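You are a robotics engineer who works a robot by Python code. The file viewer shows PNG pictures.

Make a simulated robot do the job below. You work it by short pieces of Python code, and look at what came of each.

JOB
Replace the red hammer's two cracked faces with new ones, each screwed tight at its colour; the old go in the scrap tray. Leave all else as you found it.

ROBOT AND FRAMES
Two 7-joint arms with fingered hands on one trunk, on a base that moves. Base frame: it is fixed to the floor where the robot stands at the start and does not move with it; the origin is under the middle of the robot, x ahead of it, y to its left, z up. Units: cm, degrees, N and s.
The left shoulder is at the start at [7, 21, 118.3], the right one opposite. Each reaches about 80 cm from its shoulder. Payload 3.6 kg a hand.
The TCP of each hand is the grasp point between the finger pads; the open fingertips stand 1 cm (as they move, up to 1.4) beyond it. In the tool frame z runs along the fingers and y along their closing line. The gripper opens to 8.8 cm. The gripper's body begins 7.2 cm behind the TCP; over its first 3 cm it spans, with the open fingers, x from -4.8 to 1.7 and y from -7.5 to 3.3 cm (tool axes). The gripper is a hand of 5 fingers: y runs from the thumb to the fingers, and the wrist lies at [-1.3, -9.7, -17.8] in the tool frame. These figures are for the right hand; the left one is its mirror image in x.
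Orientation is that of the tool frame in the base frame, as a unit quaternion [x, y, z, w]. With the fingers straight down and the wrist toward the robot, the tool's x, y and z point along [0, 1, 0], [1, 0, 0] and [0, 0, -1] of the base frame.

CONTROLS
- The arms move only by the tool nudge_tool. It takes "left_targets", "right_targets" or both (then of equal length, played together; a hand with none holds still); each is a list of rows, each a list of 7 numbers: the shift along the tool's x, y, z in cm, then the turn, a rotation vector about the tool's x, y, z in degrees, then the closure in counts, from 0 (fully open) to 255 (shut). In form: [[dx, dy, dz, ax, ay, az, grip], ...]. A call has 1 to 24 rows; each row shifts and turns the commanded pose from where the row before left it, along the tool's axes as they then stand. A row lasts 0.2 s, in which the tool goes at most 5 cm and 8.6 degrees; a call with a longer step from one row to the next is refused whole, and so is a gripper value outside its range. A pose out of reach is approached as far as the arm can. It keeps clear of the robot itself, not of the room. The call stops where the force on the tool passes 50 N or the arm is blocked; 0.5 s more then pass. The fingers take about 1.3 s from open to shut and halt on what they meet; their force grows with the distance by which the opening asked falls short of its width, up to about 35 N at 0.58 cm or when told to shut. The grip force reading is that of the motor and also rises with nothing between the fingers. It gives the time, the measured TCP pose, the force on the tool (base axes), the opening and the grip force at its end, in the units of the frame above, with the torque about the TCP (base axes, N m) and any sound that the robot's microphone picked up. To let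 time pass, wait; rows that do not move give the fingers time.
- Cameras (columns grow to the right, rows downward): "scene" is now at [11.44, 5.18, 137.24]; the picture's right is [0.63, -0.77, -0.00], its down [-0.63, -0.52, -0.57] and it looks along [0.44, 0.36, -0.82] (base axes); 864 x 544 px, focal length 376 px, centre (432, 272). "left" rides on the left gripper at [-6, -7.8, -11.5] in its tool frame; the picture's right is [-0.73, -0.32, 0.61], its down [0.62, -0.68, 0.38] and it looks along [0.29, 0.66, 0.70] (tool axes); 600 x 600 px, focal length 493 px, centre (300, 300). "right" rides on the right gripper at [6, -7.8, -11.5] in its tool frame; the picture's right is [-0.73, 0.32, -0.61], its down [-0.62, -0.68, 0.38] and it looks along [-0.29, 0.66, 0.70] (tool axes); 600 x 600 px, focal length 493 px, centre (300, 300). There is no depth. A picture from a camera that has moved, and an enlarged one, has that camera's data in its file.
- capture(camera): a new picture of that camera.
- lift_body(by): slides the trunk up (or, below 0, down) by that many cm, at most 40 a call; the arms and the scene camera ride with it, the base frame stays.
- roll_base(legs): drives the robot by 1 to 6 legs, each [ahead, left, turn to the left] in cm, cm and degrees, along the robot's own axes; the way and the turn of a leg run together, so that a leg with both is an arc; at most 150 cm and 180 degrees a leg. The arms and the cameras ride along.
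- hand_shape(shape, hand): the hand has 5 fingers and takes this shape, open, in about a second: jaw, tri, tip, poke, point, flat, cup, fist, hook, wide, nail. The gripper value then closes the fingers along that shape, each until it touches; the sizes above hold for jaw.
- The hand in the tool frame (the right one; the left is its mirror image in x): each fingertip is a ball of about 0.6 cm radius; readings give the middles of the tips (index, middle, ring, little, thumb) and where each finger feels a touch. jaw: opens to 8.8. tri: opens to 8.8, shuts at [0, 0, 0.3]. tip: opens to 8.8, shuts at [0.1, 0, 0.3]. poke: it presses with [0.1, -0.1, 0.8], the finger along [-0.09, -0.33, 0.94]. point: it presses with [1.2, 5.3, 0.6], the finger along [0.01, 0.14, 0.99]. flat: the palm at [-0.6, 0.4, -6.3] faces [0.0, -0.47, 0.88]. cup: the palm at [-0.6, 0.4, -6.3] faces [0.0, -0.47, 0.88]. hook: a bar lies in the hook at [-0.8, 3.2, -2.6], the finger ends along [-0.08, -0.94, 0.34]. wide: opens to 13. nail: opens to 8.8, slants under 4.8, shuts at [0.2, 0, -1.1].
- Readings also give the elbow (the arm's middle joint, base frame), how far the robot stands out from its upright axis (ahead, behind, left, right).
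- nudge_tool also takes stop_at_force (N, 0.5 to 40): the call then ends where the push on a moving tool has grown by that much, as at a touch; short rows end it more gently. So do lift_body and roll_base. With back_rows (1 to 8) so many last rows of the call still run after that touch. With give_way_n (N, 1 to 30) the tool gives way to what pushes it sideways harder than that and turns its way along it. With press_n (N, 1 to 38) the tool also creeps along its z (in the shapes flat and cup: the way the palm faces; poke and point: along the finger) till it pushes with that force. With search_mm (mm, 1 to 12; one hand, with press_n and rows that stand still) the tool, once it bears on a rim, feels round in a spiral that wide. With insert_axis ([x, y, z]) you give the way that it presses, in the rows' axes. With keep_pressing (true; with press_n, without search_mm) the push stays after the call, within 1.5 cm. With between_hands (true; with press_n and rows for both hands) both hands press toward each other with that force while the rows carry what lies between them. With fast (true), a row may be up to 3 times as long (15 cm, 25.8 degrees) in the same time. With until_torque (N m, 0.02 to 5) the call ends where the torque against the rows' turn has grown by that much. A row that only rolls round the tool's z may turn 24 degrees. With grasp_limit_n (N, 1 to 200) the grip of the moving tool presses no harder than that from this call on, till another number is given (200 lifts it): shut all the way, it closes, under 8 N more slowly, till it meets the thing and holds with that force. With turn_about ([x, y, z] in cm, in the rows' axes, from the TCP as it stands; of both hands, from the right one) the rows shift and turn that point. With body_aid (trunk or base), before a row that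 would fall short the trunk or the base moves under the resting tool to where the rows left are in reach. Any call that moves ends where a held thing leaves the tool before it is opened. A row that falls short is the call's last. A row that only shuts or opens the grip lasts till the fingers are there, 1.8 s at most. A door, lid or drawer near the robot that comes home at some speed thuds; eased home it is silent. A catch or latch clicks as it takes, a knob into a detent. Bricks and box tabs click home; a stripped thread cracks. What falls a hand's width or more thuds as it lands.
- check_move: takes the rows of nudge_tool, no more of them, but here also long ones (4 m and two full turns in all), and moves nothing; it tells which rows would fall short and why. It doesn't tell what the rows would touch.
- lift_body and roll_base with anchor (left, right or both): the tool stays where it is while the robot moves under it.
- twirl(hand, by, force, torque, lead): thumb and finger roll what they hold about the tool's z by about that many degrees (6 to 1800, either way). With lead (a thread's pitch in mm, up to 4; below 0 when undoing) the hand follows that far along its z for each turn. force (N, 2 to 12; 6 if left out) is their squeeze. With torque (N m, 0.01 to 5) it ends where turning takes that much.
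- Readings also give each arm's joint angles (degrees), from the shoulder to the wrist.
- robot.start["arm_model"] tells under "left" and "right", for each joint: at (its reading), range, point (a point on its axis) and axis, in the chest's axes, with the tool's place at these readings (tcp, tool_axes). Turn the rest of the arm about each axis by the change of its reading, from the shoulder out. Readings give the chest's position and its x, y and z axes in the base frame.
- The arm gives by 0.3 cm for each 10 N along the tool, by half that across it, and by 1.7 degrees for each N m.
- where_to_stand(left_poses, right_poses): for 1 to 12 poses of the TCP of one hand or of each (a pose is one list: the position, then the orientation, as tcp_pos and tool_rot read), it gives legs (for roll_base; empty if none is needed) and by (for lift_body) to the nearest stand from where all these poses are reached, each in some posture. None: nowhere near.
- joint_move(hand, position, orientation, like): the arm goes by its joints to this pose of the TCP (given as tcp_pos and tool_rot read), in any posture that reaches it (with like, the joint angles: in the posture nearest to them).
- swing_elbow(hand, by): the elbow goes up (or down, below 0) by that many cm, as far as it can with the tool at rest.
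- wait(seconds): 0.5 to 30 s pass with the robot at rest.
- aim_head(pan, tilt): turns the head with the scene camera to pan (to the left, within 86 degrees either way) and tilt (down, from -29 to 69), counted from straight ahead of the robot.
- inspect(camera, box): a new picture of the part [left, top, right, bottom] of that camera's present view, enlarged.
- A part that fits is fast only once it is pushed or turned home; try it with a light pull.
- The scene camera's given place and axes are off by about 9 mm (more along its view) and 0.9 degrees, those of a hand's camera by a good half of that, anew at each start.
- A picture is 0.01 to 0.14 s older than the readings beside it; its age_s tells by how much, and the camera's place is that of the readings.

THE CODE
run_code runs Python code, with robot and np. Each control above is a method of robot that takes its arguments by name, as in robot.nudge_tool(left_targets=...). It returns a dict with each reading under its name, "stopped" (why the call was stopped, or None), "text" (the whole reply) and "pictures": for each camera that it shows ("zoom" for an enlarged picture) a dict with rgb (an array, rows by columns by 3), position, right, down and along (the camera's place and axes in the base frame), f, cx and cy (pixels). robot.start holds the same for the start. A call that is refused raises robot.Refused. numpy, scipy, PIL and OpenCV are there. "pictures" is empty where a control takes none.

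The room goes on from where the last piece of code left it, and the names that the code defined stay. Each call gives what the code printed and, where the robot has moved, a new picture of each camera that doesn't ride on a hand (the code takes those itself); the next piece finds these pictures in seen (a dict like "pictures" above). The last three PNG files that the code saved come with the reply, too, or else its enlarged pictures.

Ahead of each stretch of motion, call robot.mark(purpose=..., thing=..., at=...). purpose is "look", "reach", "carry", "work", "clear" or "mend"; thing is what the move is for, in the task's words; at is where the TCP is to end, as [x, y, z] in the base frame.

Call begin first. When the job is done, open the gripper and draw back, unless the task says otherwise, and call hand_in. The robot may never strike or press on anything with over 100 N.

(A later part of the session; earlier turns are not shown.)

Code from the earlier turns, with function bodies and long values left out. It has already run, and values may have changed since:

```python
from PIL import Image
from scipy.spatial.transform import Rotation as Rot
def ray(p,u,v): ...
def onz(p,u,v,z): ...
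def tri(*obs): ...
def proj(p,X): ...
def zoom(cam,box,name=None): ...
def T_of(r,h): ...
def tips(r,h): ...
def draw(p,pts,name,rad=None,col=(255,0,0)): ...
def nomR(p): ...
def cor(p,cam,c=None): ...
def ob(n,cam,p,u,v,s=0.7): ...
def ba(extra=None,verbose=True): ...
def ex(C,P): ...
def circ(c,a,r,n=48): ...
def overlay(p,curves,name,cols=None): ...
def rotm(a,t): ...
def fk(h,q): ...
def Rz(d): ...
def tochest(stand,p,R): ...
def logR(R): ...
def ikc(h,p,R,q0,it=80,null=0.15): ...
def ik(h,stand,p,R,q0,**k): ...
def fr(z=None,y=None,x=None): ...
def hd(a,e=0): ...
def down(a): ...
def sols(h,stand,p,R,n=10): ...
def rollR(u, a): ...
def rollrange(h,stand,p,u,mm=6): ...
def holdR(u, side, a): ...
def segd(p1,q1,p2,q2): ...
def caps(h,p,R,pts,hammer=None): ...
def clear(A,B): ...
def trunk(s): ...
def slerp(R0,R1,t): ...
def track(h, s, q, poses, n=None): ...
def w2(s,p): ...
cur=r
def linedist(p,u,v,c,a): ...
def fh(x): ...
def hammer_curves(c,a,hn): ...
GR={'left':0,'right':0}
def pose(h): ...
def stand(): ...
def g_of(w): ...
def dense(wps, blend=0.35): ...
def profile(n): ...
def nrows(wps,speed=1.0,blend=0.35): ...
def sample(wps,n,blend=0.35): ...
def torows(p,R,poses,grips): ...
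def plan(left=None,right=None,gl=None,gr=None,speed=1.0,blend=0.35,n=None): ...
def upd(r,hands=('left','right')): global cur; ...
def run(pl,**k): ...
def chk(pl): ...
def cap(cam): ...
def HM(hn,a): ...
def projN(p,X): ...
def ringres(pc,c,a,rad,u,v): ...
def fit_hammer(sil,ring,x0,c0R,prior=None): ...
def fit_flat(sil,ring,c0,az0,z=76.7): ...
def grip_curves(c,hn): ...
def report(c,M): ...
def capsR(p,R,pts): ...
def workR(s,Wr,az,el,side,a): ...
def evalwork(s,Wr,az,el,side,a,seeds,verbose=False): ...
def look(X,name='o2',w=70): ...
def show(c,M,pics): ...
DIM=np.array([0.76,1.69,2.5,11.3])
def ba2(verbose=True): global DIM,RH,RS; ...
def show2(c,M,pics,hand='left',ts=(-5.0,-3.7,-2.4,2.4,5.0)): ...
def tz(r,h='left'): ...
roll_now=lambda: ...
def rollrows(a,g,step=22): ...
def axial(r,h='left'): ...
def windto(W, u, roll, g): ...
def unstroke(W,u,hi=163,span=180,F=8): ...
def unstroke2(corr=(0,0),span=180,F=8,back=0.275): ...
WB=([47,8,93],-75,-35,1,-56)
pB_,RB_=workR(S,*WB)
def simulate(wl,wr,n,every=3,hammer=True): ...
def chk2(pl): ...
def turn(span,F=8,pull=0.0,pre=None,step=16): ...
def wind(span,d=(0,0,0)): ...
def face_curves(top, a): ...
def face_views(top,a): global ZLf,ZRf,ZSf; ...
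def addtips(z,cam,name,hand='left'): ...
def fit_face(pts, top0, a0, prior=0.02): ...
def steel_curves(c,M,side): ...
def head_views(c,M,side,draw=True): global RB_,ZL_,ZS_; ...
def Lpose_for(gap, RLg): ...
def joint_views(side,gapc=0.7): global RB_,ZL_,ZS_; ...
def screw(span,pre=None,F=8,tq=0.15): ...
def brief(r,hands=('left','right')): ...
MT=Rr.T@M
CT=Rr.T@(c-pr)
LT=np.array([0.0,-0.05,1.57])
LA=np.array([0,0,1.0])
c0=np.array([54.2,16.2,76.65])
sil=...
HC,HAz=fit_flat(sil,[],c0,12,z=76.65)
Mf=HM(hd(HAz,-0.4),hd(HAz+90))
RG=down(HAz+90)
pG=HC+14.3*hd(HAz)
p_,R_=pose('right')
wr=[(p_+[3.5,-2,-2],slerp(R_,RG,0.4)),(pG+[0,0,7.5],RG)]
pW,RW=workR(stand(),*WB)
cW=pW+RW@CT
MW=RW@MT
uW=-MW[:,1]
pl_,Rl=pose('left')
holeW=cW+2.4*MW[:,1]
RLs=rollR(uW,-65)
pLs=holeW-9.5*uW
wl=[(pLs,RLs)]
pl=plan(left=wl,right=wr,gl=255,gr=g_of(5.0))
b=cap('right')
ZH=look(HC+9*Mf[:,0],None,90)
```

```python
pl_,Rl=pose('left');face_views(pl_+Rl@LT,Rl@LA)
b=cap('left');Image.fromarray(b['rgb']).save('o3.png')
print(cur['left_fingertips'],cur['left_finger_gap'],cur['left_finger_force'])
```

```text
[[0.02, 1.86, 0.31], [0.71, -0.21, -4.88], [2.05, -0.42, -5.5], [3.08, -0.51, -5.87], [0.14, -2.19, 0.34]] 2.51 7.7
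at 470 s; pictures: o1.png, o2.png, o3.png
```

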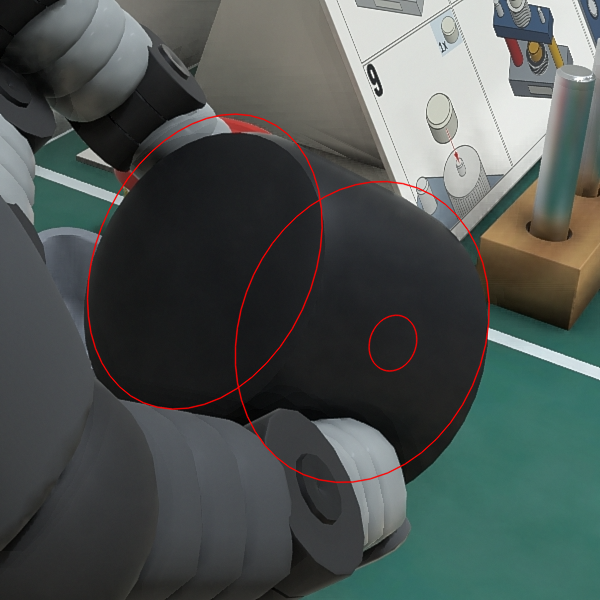

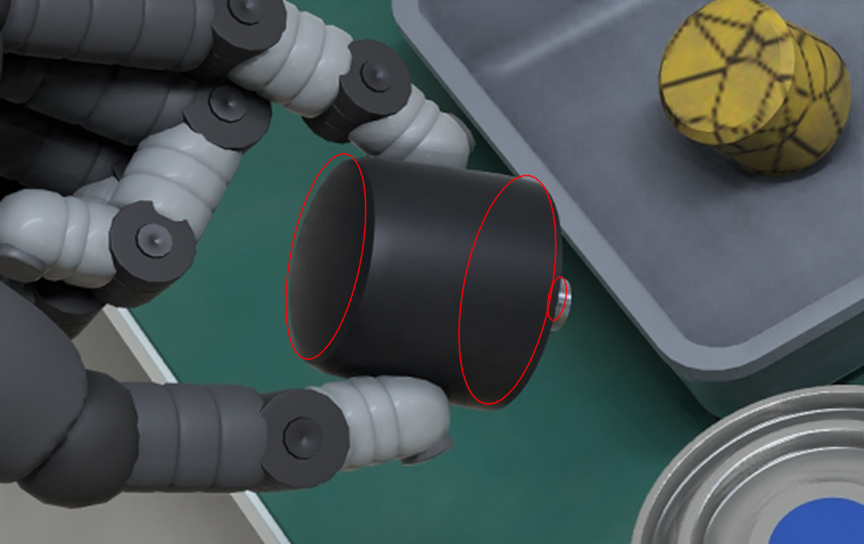

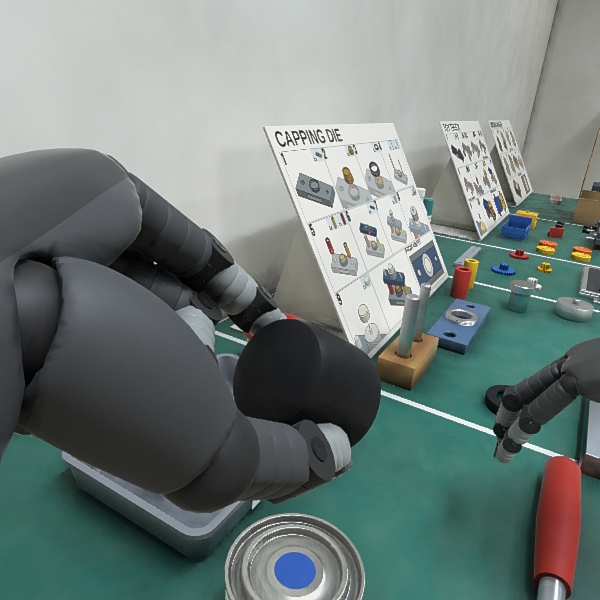

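```python
old=ZLf['rgb'].astype(float)
r=upd(robot.wait(seconds=0.5));print(r['left_fingertips'])
pl_,Rl=pose('left');b=cap('left');uu=np.clip(proj(cor(b,'left'),pl_+Rl@(LT-LA)),110,490);zz=zoom('left',[uu[0]-110,uu[1]-110,uu[0]+110,uu[1]+110])
overlay(cor(zz,'left'),face_curves(pl_+Rl@LT,Rl@LA),'o1')
```

```text
t 472.1 stopped None
  left [44.96, 25.22, 97.7] F [-0.2, -0.49, -0.28] T [0.02, 0.0, -0.02] gap 2.54 ff 7.9 q [49, 77, -77, 130, 155, 14, -36]
  right [67.88, 19.14, 83.51] F [-0.15, -0.16, 0.07] T [-0.01, 0.03, 0.02] gap 7.96 ff 0.0 q [88, 41, -118, 107, -136, 34, -125]
  > left_touch: [[0.0, 1.44, 0.37], -, -, -, [-0.04, -1.84, 0.24]]
[[0.02, 1.86, 0.31], [0.71, -0.21, -4.88], [2.05, -0.42, -5.5], [3.08, -0.51, -5.87], [-0.09, -2.22, 0.31]]
at 474 s; pictures: scene, o1.png
```

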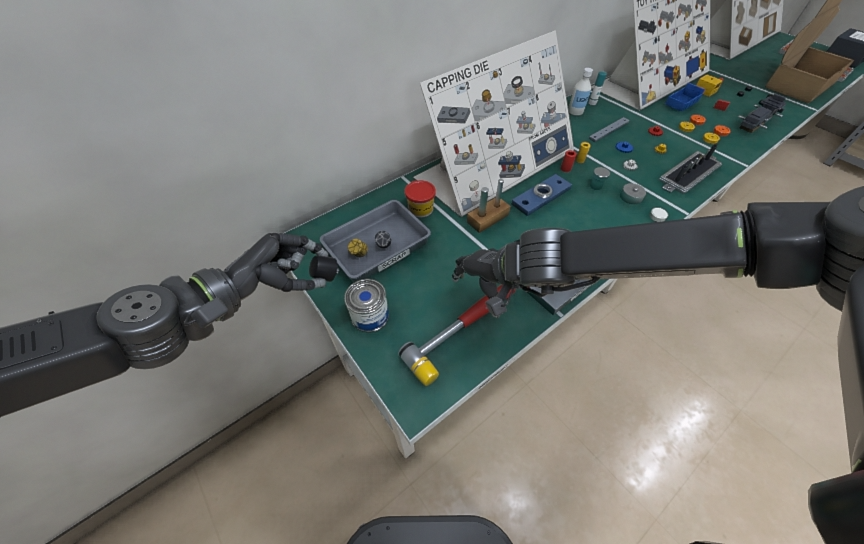

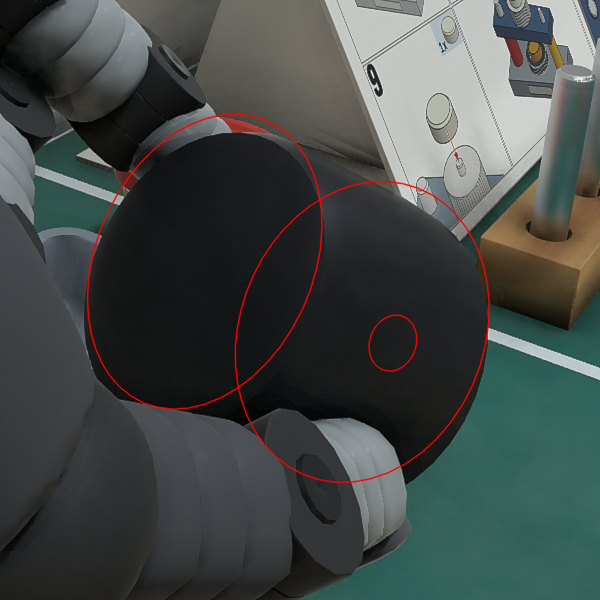

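```python
r=run(plan(right=[(pG,RG)],gr=g_of(5.0),speed=0.5),grasp_limit_n=200)
r=run({'right_targets':[[0,0,0,0,0,0,255]]*3},grasp_limit_n=200)
print(r['right_fingertips'])
b=cap('right');Image.fromarray(b['rgb']).save('o3.png')
ZH=look(HC+9*Mf[:,0],'o2',90)
```

```text
t 477.3 stopped None
  right [67.86, 19.26, 75.96] F [-0.9, -0.1, 0.1] T [-0.01, 0.03, 0.0] gap 4.94 ff 0.1 q [75, 37, -116, 97, -146, 30, -121]
  > left_touch: [[0.01, 1.53, 0.41], -, -, -, [-0.02, -1.81, 0.37]]
  > right_touch: [-, -, -, -, [0.29, -3.48, 1.02]]
t 478.5 stopped None
  right [67.87, 19.26, 76.01] F [0.26, 0.04, 1.04] T [-0.03, 0.0, 0.02] gap 2.49 ff 0.1 q [75, 37, -116, 97, -146, 30, -122]
  > left_touch: [[0.03, 1.51, 0.41], -, -, -, [-0.05, -1.77, 0.27]]
  > right_touch: [-, -, [-2.36, 1.18, -0.23], -, [0.34, -2.52, 1.06]]
[[0.54, 1.72, 0.3], [-0.86, 1.59, 0.37], [-2.31, 1.57, 0.12], [-3.61, 2.0, -0.93], [0.05, -2.12, 0.24]]
at 479 s; pictures: scene, o3.png, o2.png
```

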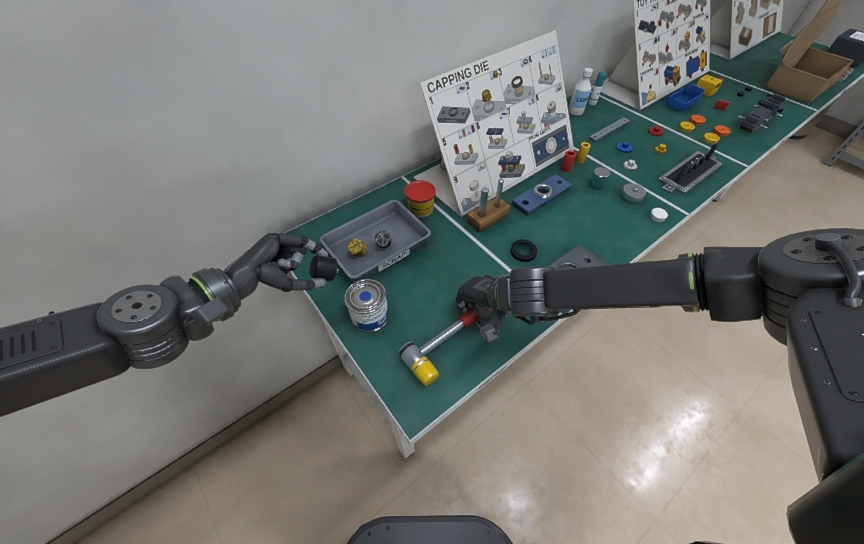

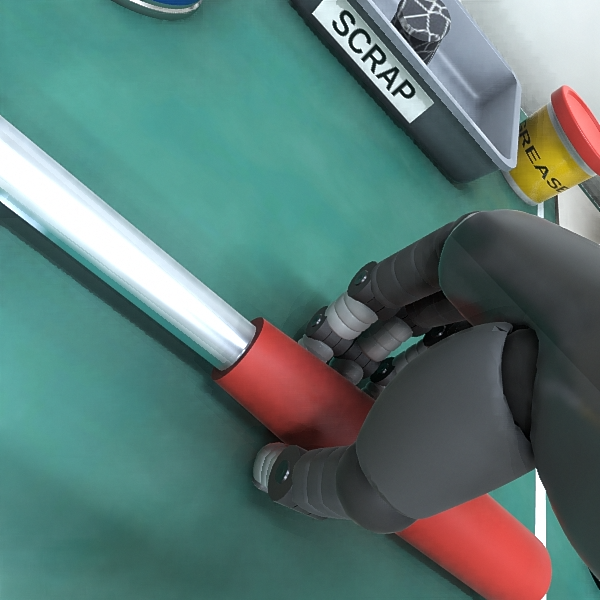

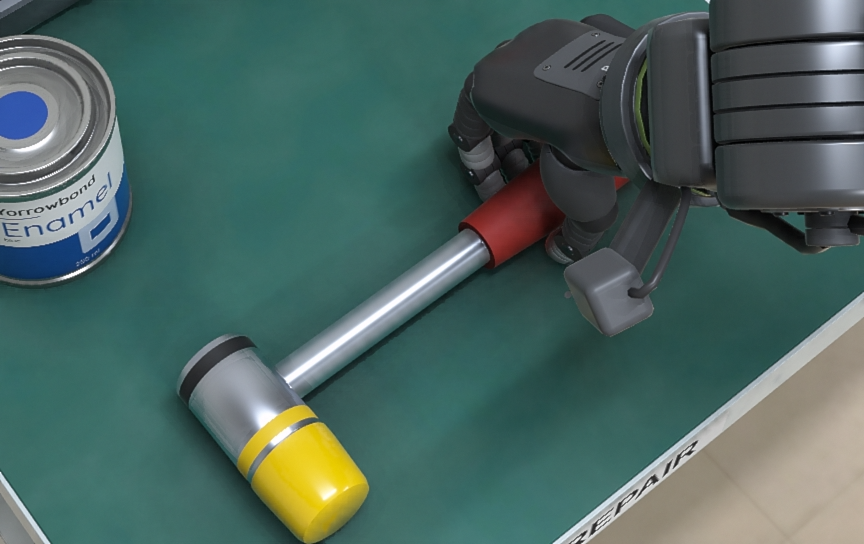

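```python
r=run({'right_targets':[[0,0,0,0,0,0,255]]*4},grasp_limit_n=200)
print(r['right_fingertips'])
b=cap('right');Image.fromarray(b['rgb']).save('o3.png')
ZH=look(HC+9*Mf[:,0],'o2',90)
```

```text
t 480.8 stopped None
  right [67.86, 19.3, 75.98] F [-0.2, 0.67, 0.61] T [0.0, -0.02, -0.08] gap 0.48 ff 35.1 q [75, 37, -116, 97, -146, 30, -121]
  > left_touch: [[-0.07, 1.55, 0.42], -, -, -, [-0.08, -1.72, 0.34]]
  > right_touch: [[0.66, 1.37, -2.23], -, -, [-3.93, 1.3, -3.25], [0.09, -1.02, -2.32]]
[[0.48, 0.43, 0.11], [-0.78, -0.6, -0.33], [-2.2, 0.37, -0.27], [-3.47, 0.8, -1.01], [0.23, 0.06, -0.18]]
at 481 s; pictures: scene, o3.png, o2.png
```

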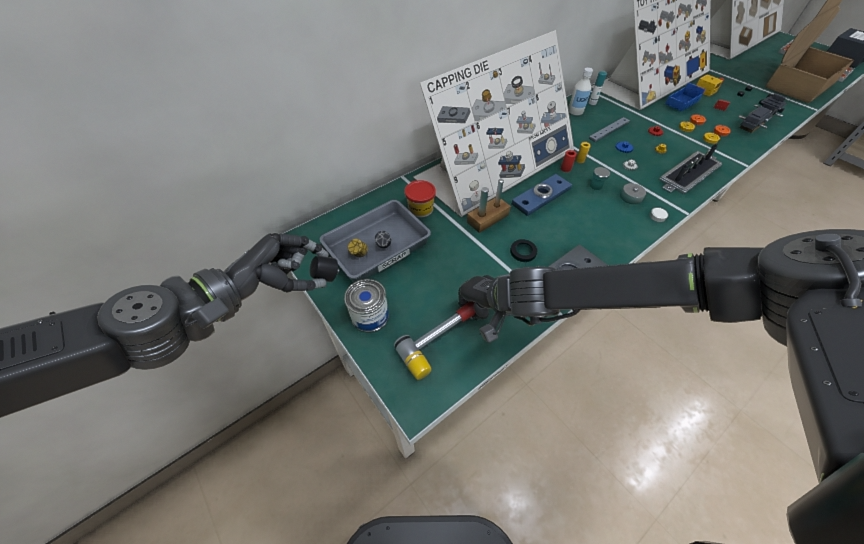

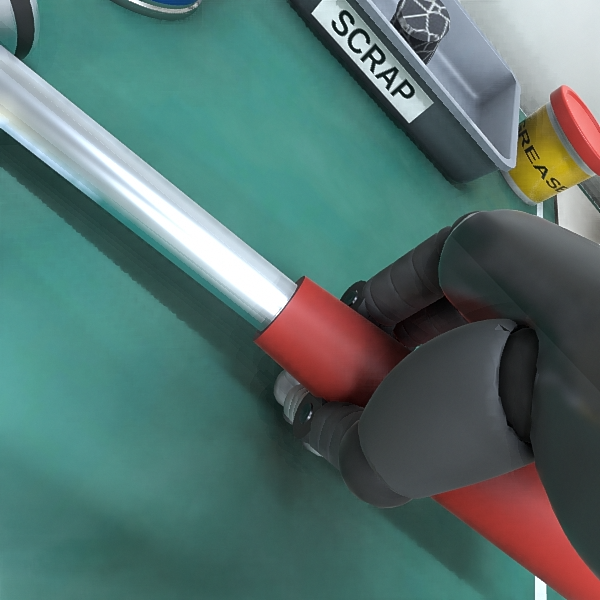

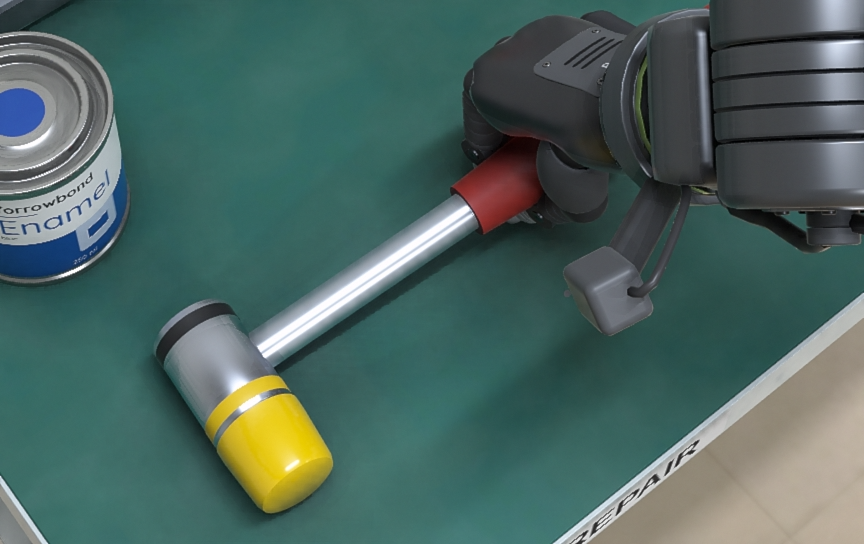

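```python
robot.mark(purpose='carry',thing='red hammer',at=pW.round(1).tolist())
p_,R_=pose('right')
r=run(plan(right=[(p_+[0,0,11],R_)],speed=0.45),grasp_limit_n=200)
print(r['right_fingertips'])
p_,R_=pose('right');c=p_+R_@CT;M=R_@MT;print(c)
head_views(c,M,1)
```

```text
t 483.5 stopped None
  right [67.88, 19.49, 87.1] F [-0.1, -0.2, -4.2] T [0.03, -0.2, 0.02] gap 0.0 ff 34.9 q [92, 42, -118, 110, -131, 36, -127]
  > left_touch: [[0.0, 1.53, 0.37], -, -, -, [-0.09, -1.83, 0.29]]
  > right_touch: [[0.79, 1.2, -2.39], -, -, [-4.1, 1.22, -5.34], [0.1, -1.22, -2.69]]
[[0.46, 0.16, 0.28], [-0.83, -0.98, -0.25], [-2.39, 0.12, -0.27], [-3.54, 0.3, -1.23], [-0.02, -0.15, -0.09]]
[54.93 18.7  83.65]
at 484 s; pictures: scene, o1.png, o2.png, o3.png
```

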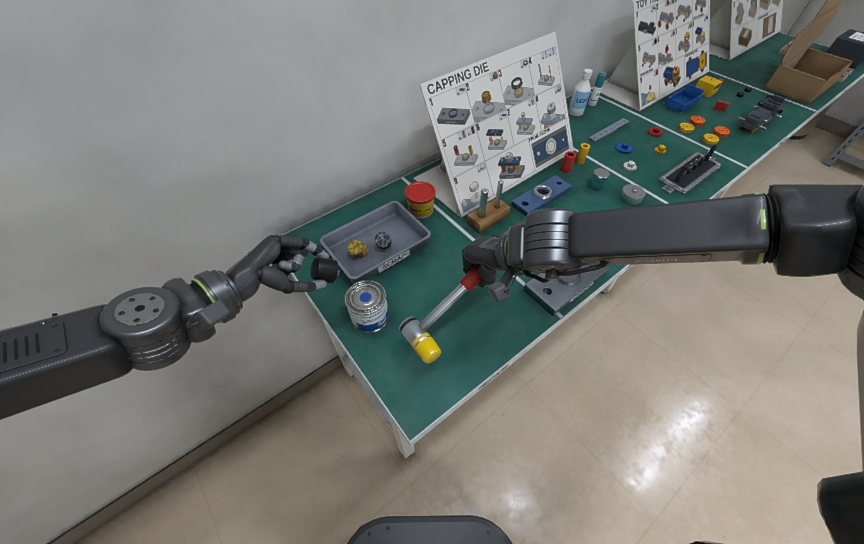

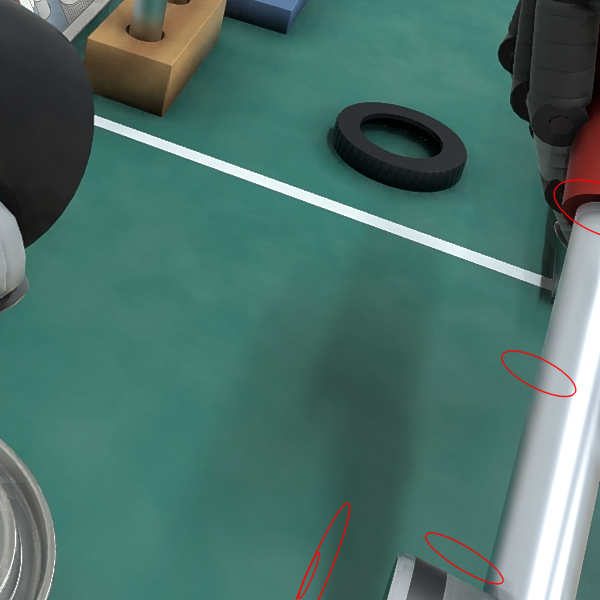

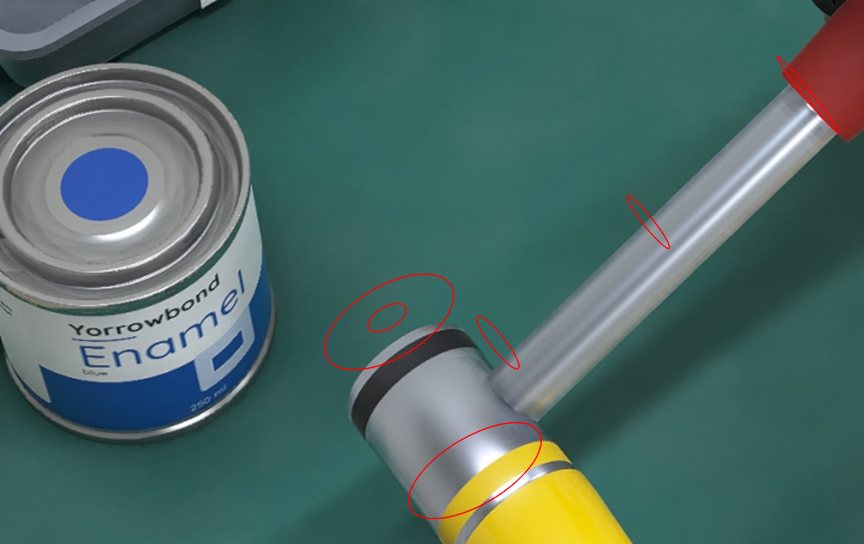

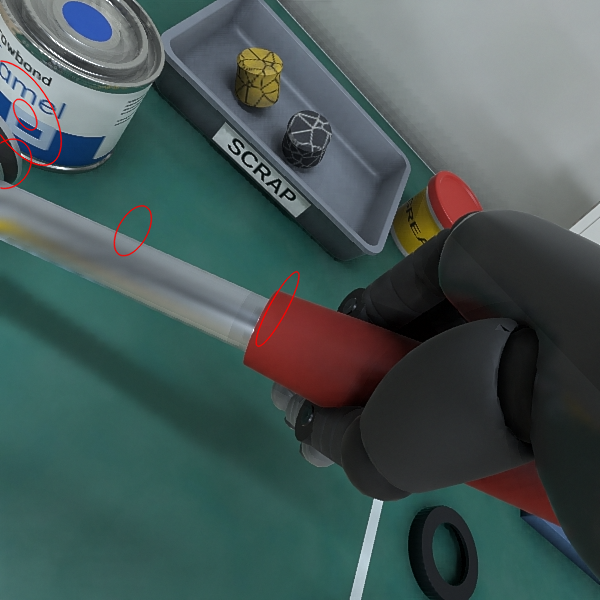

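```python
sil=[(ZL_,'left','s',548,355),(ZL_,'left','s',500,555),(ZS_,'scene','s',783,92),(ZS_,'scene','s',497,367),(ZS_,'scene','s',836,135),(ZS_,'scene','s',540,418),
(ZS_,'scene','h',375,450),(ZS_,'scene','h',438,535),(ZS_,'scene','h',480,343),(ZS_,'scene','h',560,447),
(RB_,'right','s',10,183),(RB_,'right','s',260,295),(RB_,'right','s',10,245),(RB_,'right','s',243,348)]
ring=[(ZS_,'scene','h',2.4,1.6,350,400),(ZS_,'scene','h',2.4,1.6,388,346),(ZS_,'scene','h',2.4,1.6,435,324),(ZS_,'scene','h',-2.4,1.68,520,482),(RB_,'right','s',DIM[3],1.1,283,293),(RB_,'right','s',DIM[3],1.1,244,362)]
c,M=fit_hammer(sil,ring,c+np.array([0,-1.3,0]),M,prior=0.01);report(c,M)
for i,(z,cam) in enumerate(((ZL_,'left'),(ZS_,'scene'),(RB_,'right'))):overlay(cor(z,cam),steel_curves(c,M,1),'o%d'%(i+1))
p_,R_=pose('right');MT=R_.T@M;CT=R_.T@(c-p_)
pW,RW=workR(stand(),*WB);cW=pW+RW@CT;MW=RW@MT;print(pW,Rot.from_matrix(RW).as_quat(),cW,MW.round(2))
```

```text
res [-0.09 -0.11  0.14  0.09 -0.13 -0.09  0.01 -0.03  0.04  0.04 -0.15 -0.08
  0.18  0.01  0.06  0.06  0.05  0.02 -0.02  0.09  0.   -0.   -0.   -0.01
  0.    0.01]
head [55.09 17.21 83.41] in tool [12.98  0.45  3.69] | handle [0.88 0.14 0.45] in tool [-0.89 -0.05 -0.45] | axis [-0.12  0.99 -0.07] in tool [-0.09  0.99  0.07]
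[61.14 31.85 98.91] [-0.56  0.72  0.4  -0.  ] [54.31 23.47 90.82] [[ 0.58 -0.8   0.15]
 [ 0.46  0.16 -0.88]
 [ 0.68  0.57  0.46]]
at 484 s; pictures: o1.png, o2.png, o3.png
```

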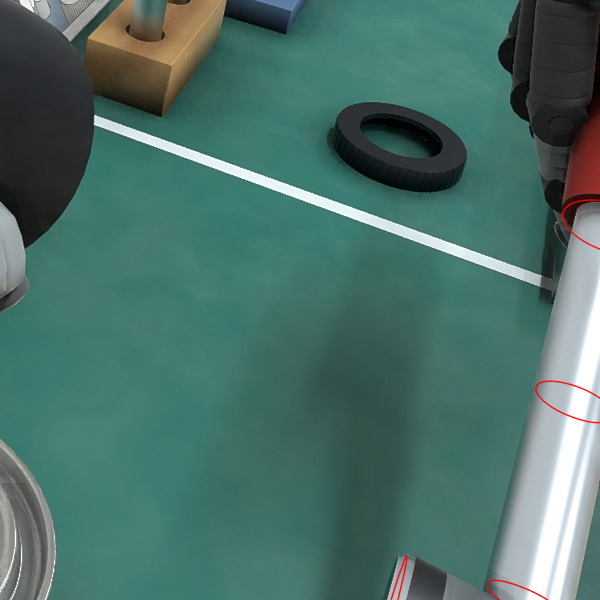

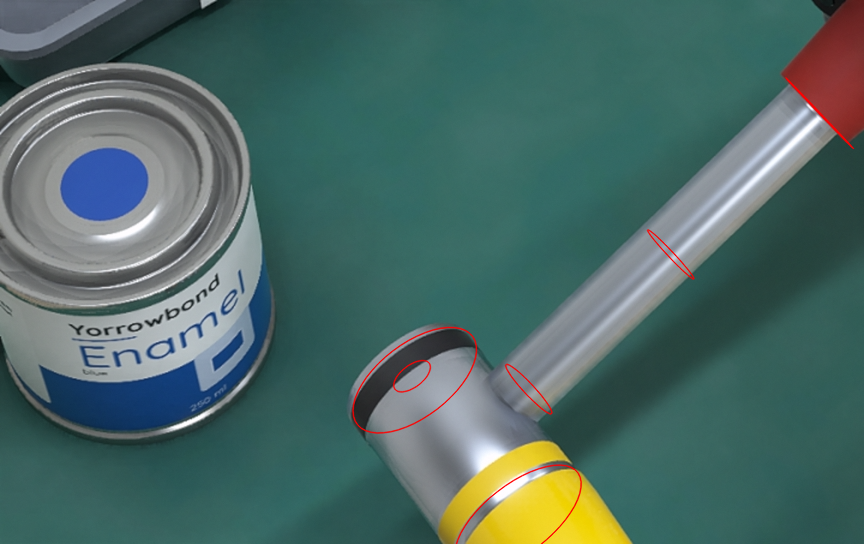

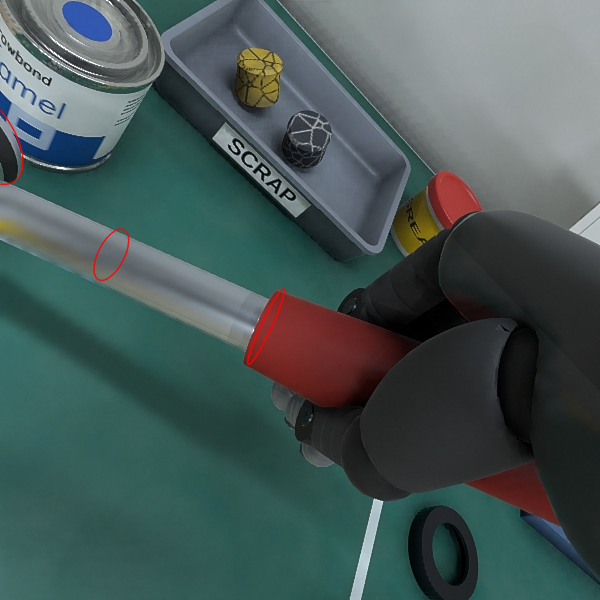

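```python
p_,R_=pose('right');print(np.degrees(logR(R_.T@RW)))
wr=[(np.array([68,22,96.]),slerp(R_,RW,0.15)),(pW,RW)]
for q_,Q_ in sample([pose('right')]+wr,12):
    cc=q_+Q_@CT;ax=Q_@MT[:,1];print(q_.round(1),cc.round(1),(cc+2.4*ax).round(1),(cc-5.2*ax).round(1),'tail',(cc+25.5*Q_@MT[:,0]).round(1),'cam',(q_+Q_@[6,-7.8,-11.5]).round(0))
pl=plan(right=wr,speed=0.85);chk(pl)
simulate(None,wr,18,3)
```

```text
[-49.67  -5.26 -59.75]
[67.9 20.  88.8] [55.2 17.4 85.1] [54.8 19.8 85. ] [56.  12.3 85.3] tail [77.5 21.3 96.7] cam [ 64.  11. 100.]
[67.9 20.9 92.3] [55.4 17.8 88.5] [54.9 20.1 88.5] [56.5 12.7 88.4] tail [ 77.5  22.5 100.2] cam [ 65.  11. 103.]
[67.6 22.3 95.1] [55.3 18.2 91.1] [54.6 20.5 91.3] [56.9 13.3 90.7] tail [ 77.1  24.1 103.1] cam [ 65.  11. 105.]
[66.9 23.5 96.2] [55.1 18.6 91.9] [54.1 20.7 92.3] [57.2 13.9 91. ] tail [ 76.2  25.6 104.2] cam [ 66.  11. 105.]
[66.1 24.7 96.8] [54.8 18.9 92.1] [53.6 20.9 92.8] [57.4 14.6 90.8] tail [ 75.3  27.1 104.9] cam [ 67.  12. 105.]
[65.3 25.9 97.2] [54.6 19.4 92.1] [53.2 21.2 92.9] [57.6 15.5 90.4] tail [ 74.3  28.6 105.5] cam [ 67.  13. 104.]
[64.4 27.1 97.5] [54.5 19.9 91.9] [52.9 21.5 92.9] [57.8 16.5 89.9] tail [ 73.2  29.9 106. ] cam [ 68.  13. 103.]
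[63.6 28.3 97.9] [54.4 20.6 91.7] [52.7 21.9 92.8] [58.  17.8 89.3] tail [ 72.2  31.3 106.5] cam [ 69.  15. 102.]
[62.8 29.5 98.2] [54.3 21.4 91.4] [52.5 22.4 92.7] [58.2 19.2 88.8] tail [ 71.1  32.6 107. ] cam [ 69.  16. 101.]
[62.  30.7 98.6] [54.3 22.4 91.1] [52.4 23.1 92.5] [58.4 20.8 88.3] tail [ 70.1  33.9 107.6] cam [ 70.  18. 100.]
[61.4 31.5 98.8] [54.3 23.1 90.9] [52.4 23.6 92.3] [58.5 22.  88. ] tail [ 69.3  34.7 108. ] cam [ 70.  19. 100.]
[61.1 31.8 98.9] [54.3 23.5 90.8] [52.4 23.9 92.2] [58.5 22.6 87.8] tail [ 69.   35.1 108.1] cam [70. 20. 99.]
14 rows: every row is in reach
right fingertips at the last pose, as now bent (base frame): [[60.7, 31.4, 98.5], [62.3, 32.1, 98.9], [62.1, 33.3, 100.2], [62.8, 33.8, 101.4], [61.3, 31.6, 98.9]]
0 L [45. 25. 98.] 15 0.0 camL [ 35.  17. 106.] | R [55. 17. 84.] 34 0.0 g [ 0. -0.  1.] clear 11.3 ('fing', 'head')
3 L [45. 25. 98.] 15 0.0 camL [ 35.  17. 106.] | R [55. 18. 91.] 23 0.0 g [ 0.  -0.1  1. ] clear 6.2 ('fing', 'head')
6 L [45. 25. 98.] 15 0.0 camL [ 35.  17. 106.] | R [55. 19. 92.] 15 0.0 g [ 0.1 -0.3  1. ] clear 4.2 ('fing', 'head')
9 L [45. 25. 98.] 15 0.0 camL [ 35.  17. 106.] | R [55. 20. 92.] 16 0.0 g [ 0.2 -0.4  0.9] clear 3.1 ('fing', 'head')
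12 L [45. 25. 98.] 15 0.0 camL [ 35.  17. 106.] | R [54. 21. 92.] 19 0.0 g [ 0.3 -0.5  0.8] clear 2.4 ('fing', 'head')
15 L [45. 25. 98.] 15 0.0 camL [ 35.  17. 106.] | R [54. 23. 91.] 16 0.0 g [ 0.4 -0.6  0.7] clear 2.1 ('fing', 'head')
17 L [45. 25. 98.] 15 0.0 camL [ 35.  17. 106.] | R [54. 23. 91.] 15 0.0 g [ 0.5 -0.6  0.7] clear 2.1 ('fing', 'head')
at 484 s; pictures: scene
```

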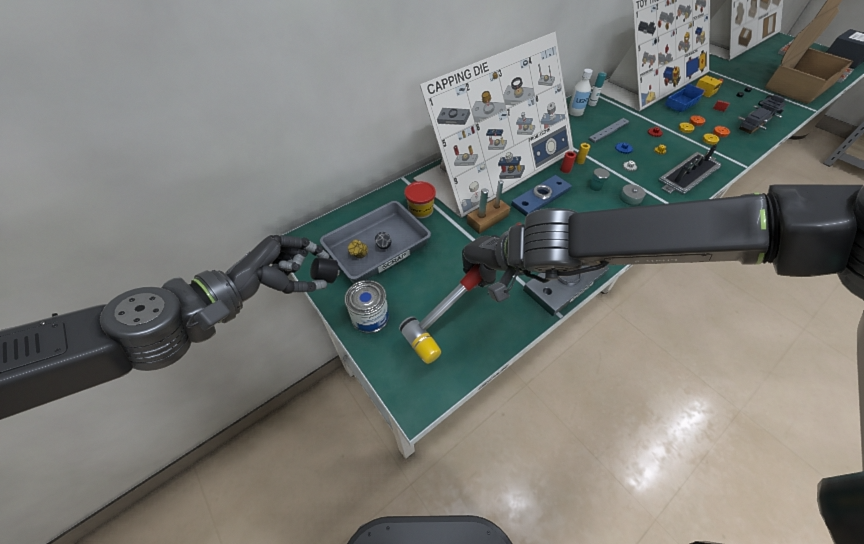

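```python
r=run(pl,grasp_limit_n=200)
p_,R_=pose('right');c=p_+R_@CT;M=R_@MT;print(c,M.round(2))
head_views(c,M,1)
```

```text
t 487.0 stopped None
  right [60.93, 31.61, 98.94] F [0.3, 0.4, -3.8] T [0.23, -0.03, 0.02] gap 0.0 ff 34.7 q [98, 24, -130, 74, -142, -46, -153]
  > left_touch: [[0.01, 1.52, 0.37], -, -, -, [-0.05, -1.77, 0.34]]
  > right_touch: [[0.77, 1.1, -2.5], -, -, [-4.03, 1.18, -5.25], [0.06, -1.32, -2.81]]
[54.02 23.3  90.84] [[ 0.58 -0.8   0.15]
 [ 0.45  0.16 -0.88]
 [ 0.68  0.58  0.45]]
at 487 s; pictures: scene, o1.png, o2.png, o3.png
```

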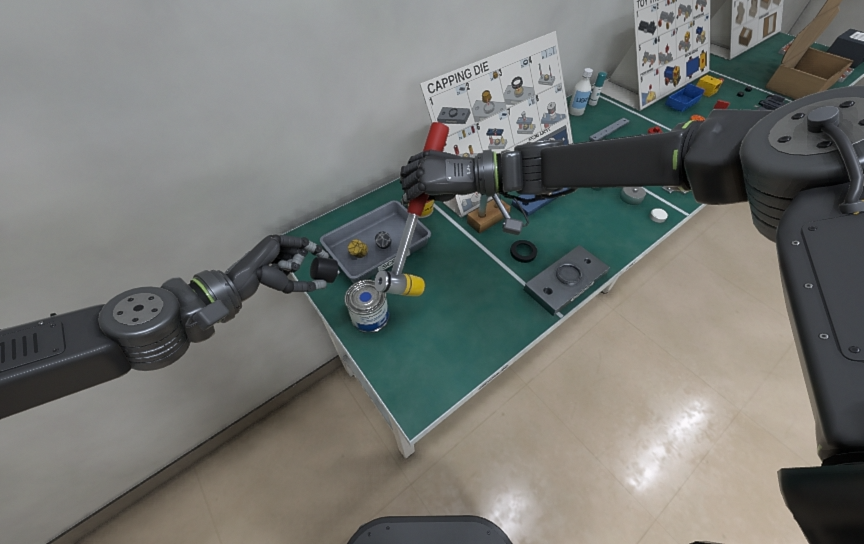

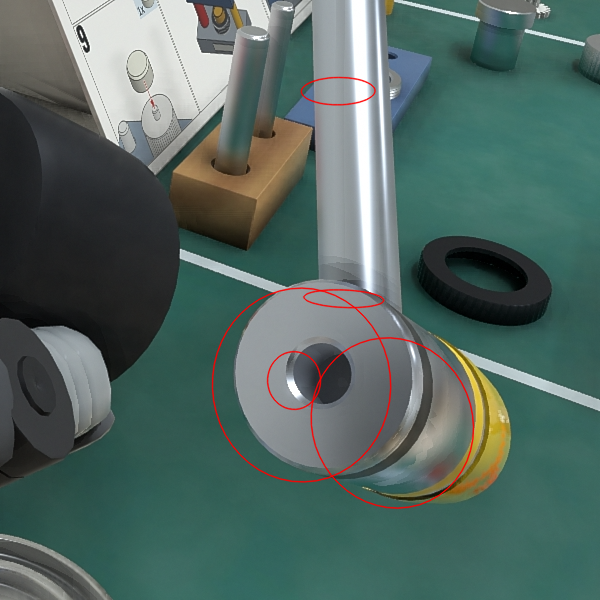

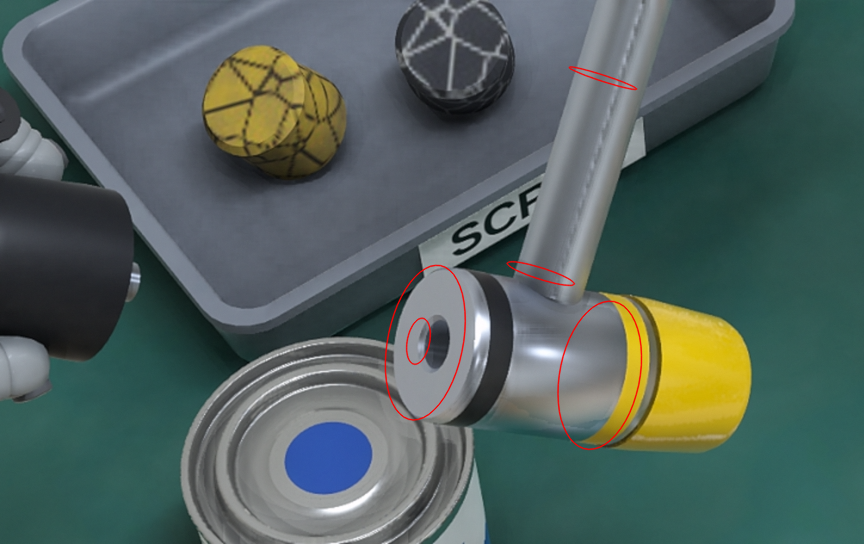

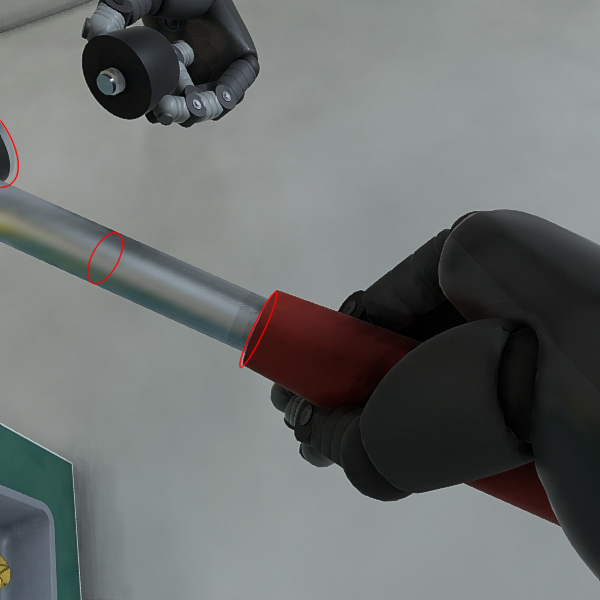

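```python
sil=[(ZL_,'left','s',314,20),(ZL_,'left','s',319,270),(ZL_,'left','s',385,20),(ZL_,'left','s',400,300),(ZL_,'left','h',440,338),(ZL_,'left','h',372,490),
(ZS_,'scene','s',593,10),(ZS_,'scene','s',517,270),(ZS_,'scene','s',668,10),(ZS_,'scene','s',585,292),(ZS_,'scene','h',600,293),(ZS_,'scene','h',560,437),(ZS_,'scene','h',480,273),(ZS_,'scene','h',465,425),
(RB_,'right','s',10,186),(RB_,'right','s',265,300),(RB_,'right','s',10,247),(RB_,'right','s',243,348)]
ring=[(ZL_,'left','h',2.4,0,319,371),(ZS_,'scene','h',2.4,0,433,342),(ZS_,'scene','h',-2.4,1.68,655,360),(RB_,'right','s',DIM[3],1.1,277,292),(RB_,'right','s',DIM[3],1.1,244,364)]
c,M=fit_hammer(sil,ring,c,M,prior=0.01);report(c,M)
for i,(z,cam) in enumerate(((ZL_,'left'),(ZS_,'scene'))):overlay(cor(z,cam),steel_curves(c,M,1),'o%d'%(i+1))
hole=c+2.4*M[:,1];u=-M[:,1];print(hole,u)
pl_,Rl=pose('left');print(pl_,Rl[:,2],Rl.T@(hole-pl_),Rl.T@u)
b=cap('right');uu=np.clip(proj(cor(b,'right'),pl_+Rl@LT),60,540);ZRf=zoom('right',[uu[0]-60,uu[1]-60,uu[0]+60,uu[1]+60]);overlay(cor(ZRf,'right'),face_curves(pl_+Rl@LT,Rl@LA),'o3')
```

```text
res [-0.07 -0.03  0.05  0.04  0.09 -0.05  0.07  0.01 -0.06  0.02 -0.02 -0.04
 -0.07 -0.01 -0.11 -0.07  0.1  -0.07  0.   -0.07 -0.02  0.    0.03  0.02
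 -0.14  0.04  0.04  0.   -0.    0.    0.    0.    0.  ]
head [54.31 23.13 90.94] in tool [12.97  0.27  3.39] | handle [0.57 0.45 0.68] in tool [-0.89 -0.04 -0.45] | axis [-0.8   0.11  0.59] in tool [-0.06  1.    0.03]
[52.39 23.4  92.36] [ 0.8  -0.11 -0.59]
[44.97 25.23 97.55] [ 0.8  -0.15 -0.57] [-0.29 -0.32  9.23] [0.04 0.03 1.  ]
at 487 s; pictures: o1.png, o2.png, o3.png
```

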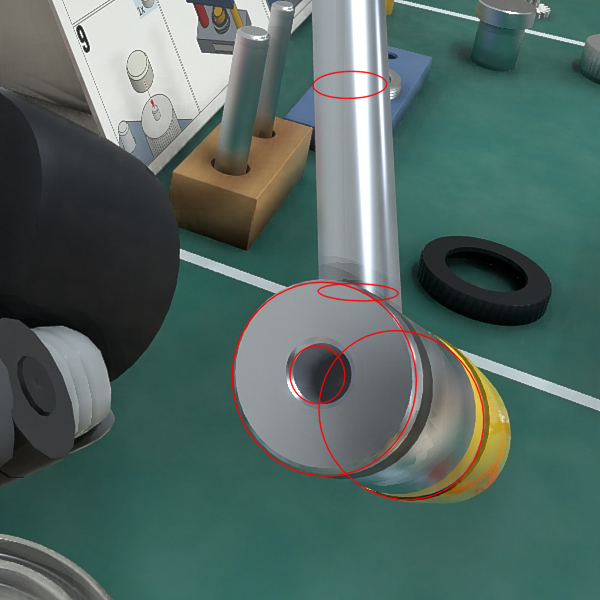

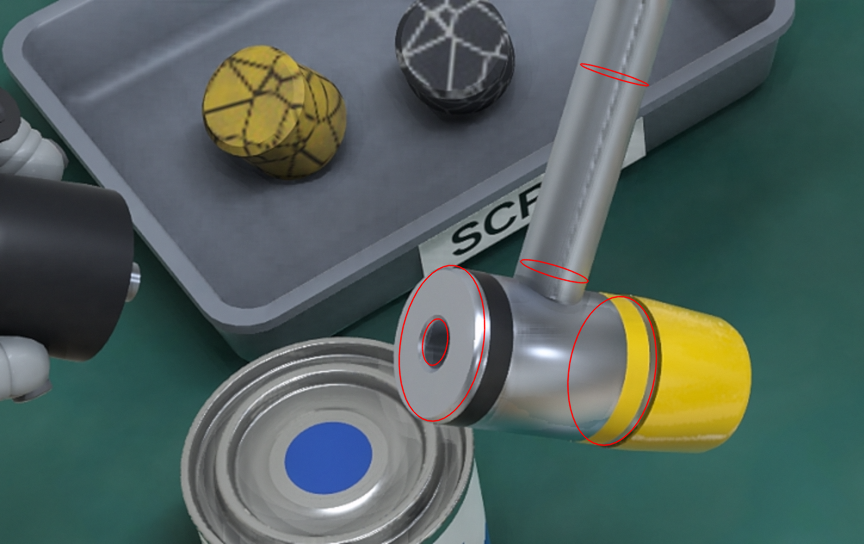

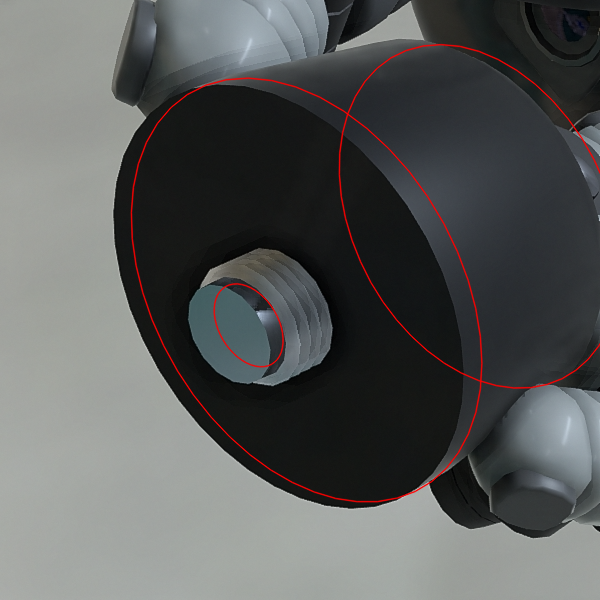

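```python
ZRf0=ZRf
face_views(pl_+Rl@LT,Rl@LA)
```

```text
at 487 s; pictures: o1.png, o2.png, o3.png
```

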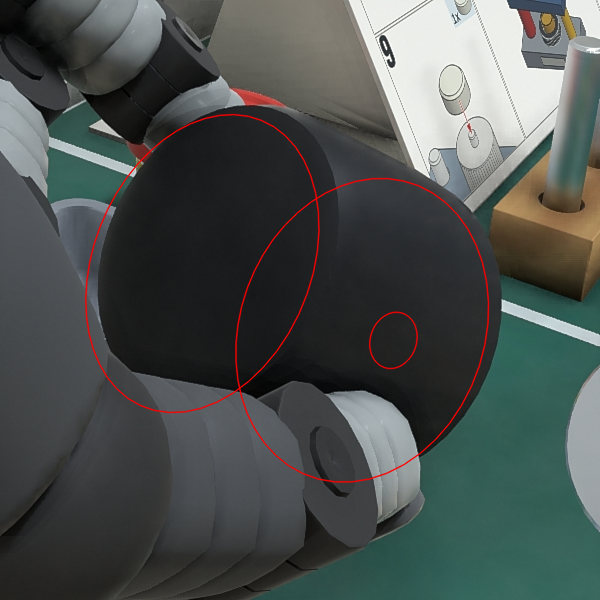

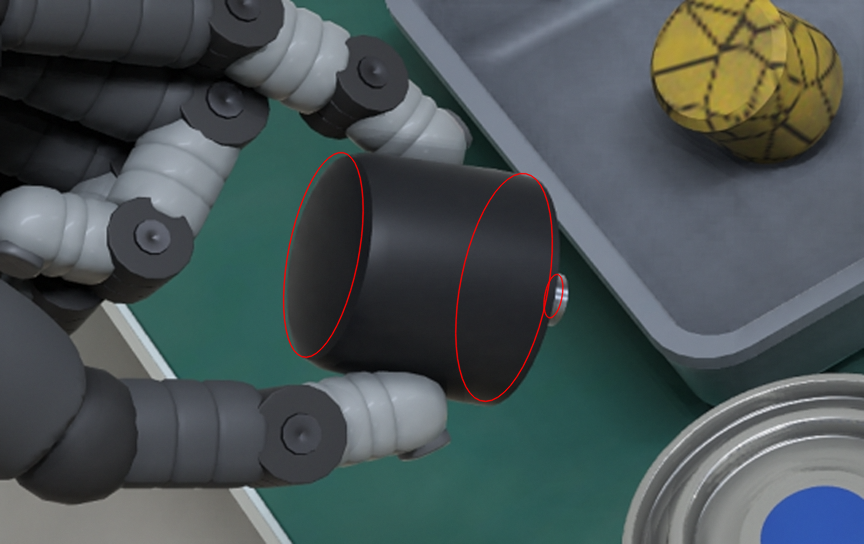

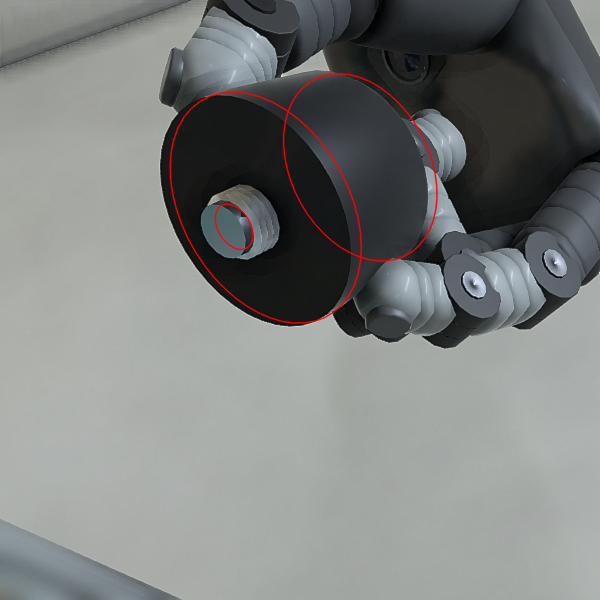

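```python
rr=robot.capture(camera='left');print(rr.get('left_tcp_pos'),rr.get('right_tcp_pos'),cur['left_tcp_pos'],cur['right_tcp_pos'])
pts=[(ZLf,'left',-2.75,1.5,247,105),(ZLf,'left',-2.75,1.5,98,300),(ZLf,'left',-2.75,1.5,143,160),(ZLf,'left',-2.75,1.5,338,215),(ZLf,'left',0,1.72,501,290),(ZLf,'left',0,1.72,455,422),(ZLf,'left',0,1.72,470,208),
(ZSf,'scene',-2.75,1.5,285,310),(ZSf,'scene',-2.75,1.5,345,153),(ZSf,'scene',-2.75,1.5,372,220),(ZSf,'scene',0,1.72,530,176),(ZSf,'scene',0,1.72,490,404),(ZSf,'scene',0,1.72,559,240),(ZSf,'scene',0.8,0,560,300),
(ZRf0,'right',0.8,0,229,333),(ZRf0,'right',0,1.72,114,215),(ZRf0,'right',0,1.72,220,83),(ZRf0,'right',0,1.72,467,375),(ZRf0,'right',0,1.72,360,508),(ZRf0,'right',-2.75,1.5,415,39),(ZRf0,'right',-2.75,1.5,570,135)]
ft,fa=fit_face(pts,pl_+Rl@LT,Rl@LA)
for i,(z,cam) in enumerate(((ZLf,'left'),(ZSf,'scene'),(ZRf0,'right'))):overlay(cor(z,cam),face_curves(ft,fa),'o%d'%(i+1))
cl=rr['pictures']['left'];Rc=np.column_stack([cl['right'],cl['down'],cl['along']]);print('tcp from cam',np.array(cl['position'])-Rl@np.array([-6,-7.8,-11.5]))
print(Rl.T@(ft-pl_),Rl.T@fa)
```

```text
None None [44.97, 25.23, 97.55] [60.93, 31.61, 98.94]
res [ 0.08 -0.02  0.07  0.03  0.07 -0.04  0.13  0.07  0.01 -0.06 -0.    0.02
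 -0.05 -0.02 -0.01 -0.01 -0.02 -0.07 -0.01  0.09 -0.03 -0.02  0.04  0.03
 -0.06]
tcp from cam [44.96 25.19 97.66]
[-0.   -0.07  1.68] [ 0.03 -0.01  1.  ]
at 487 s; pictures: o1.png, o2.png, o3.png
```

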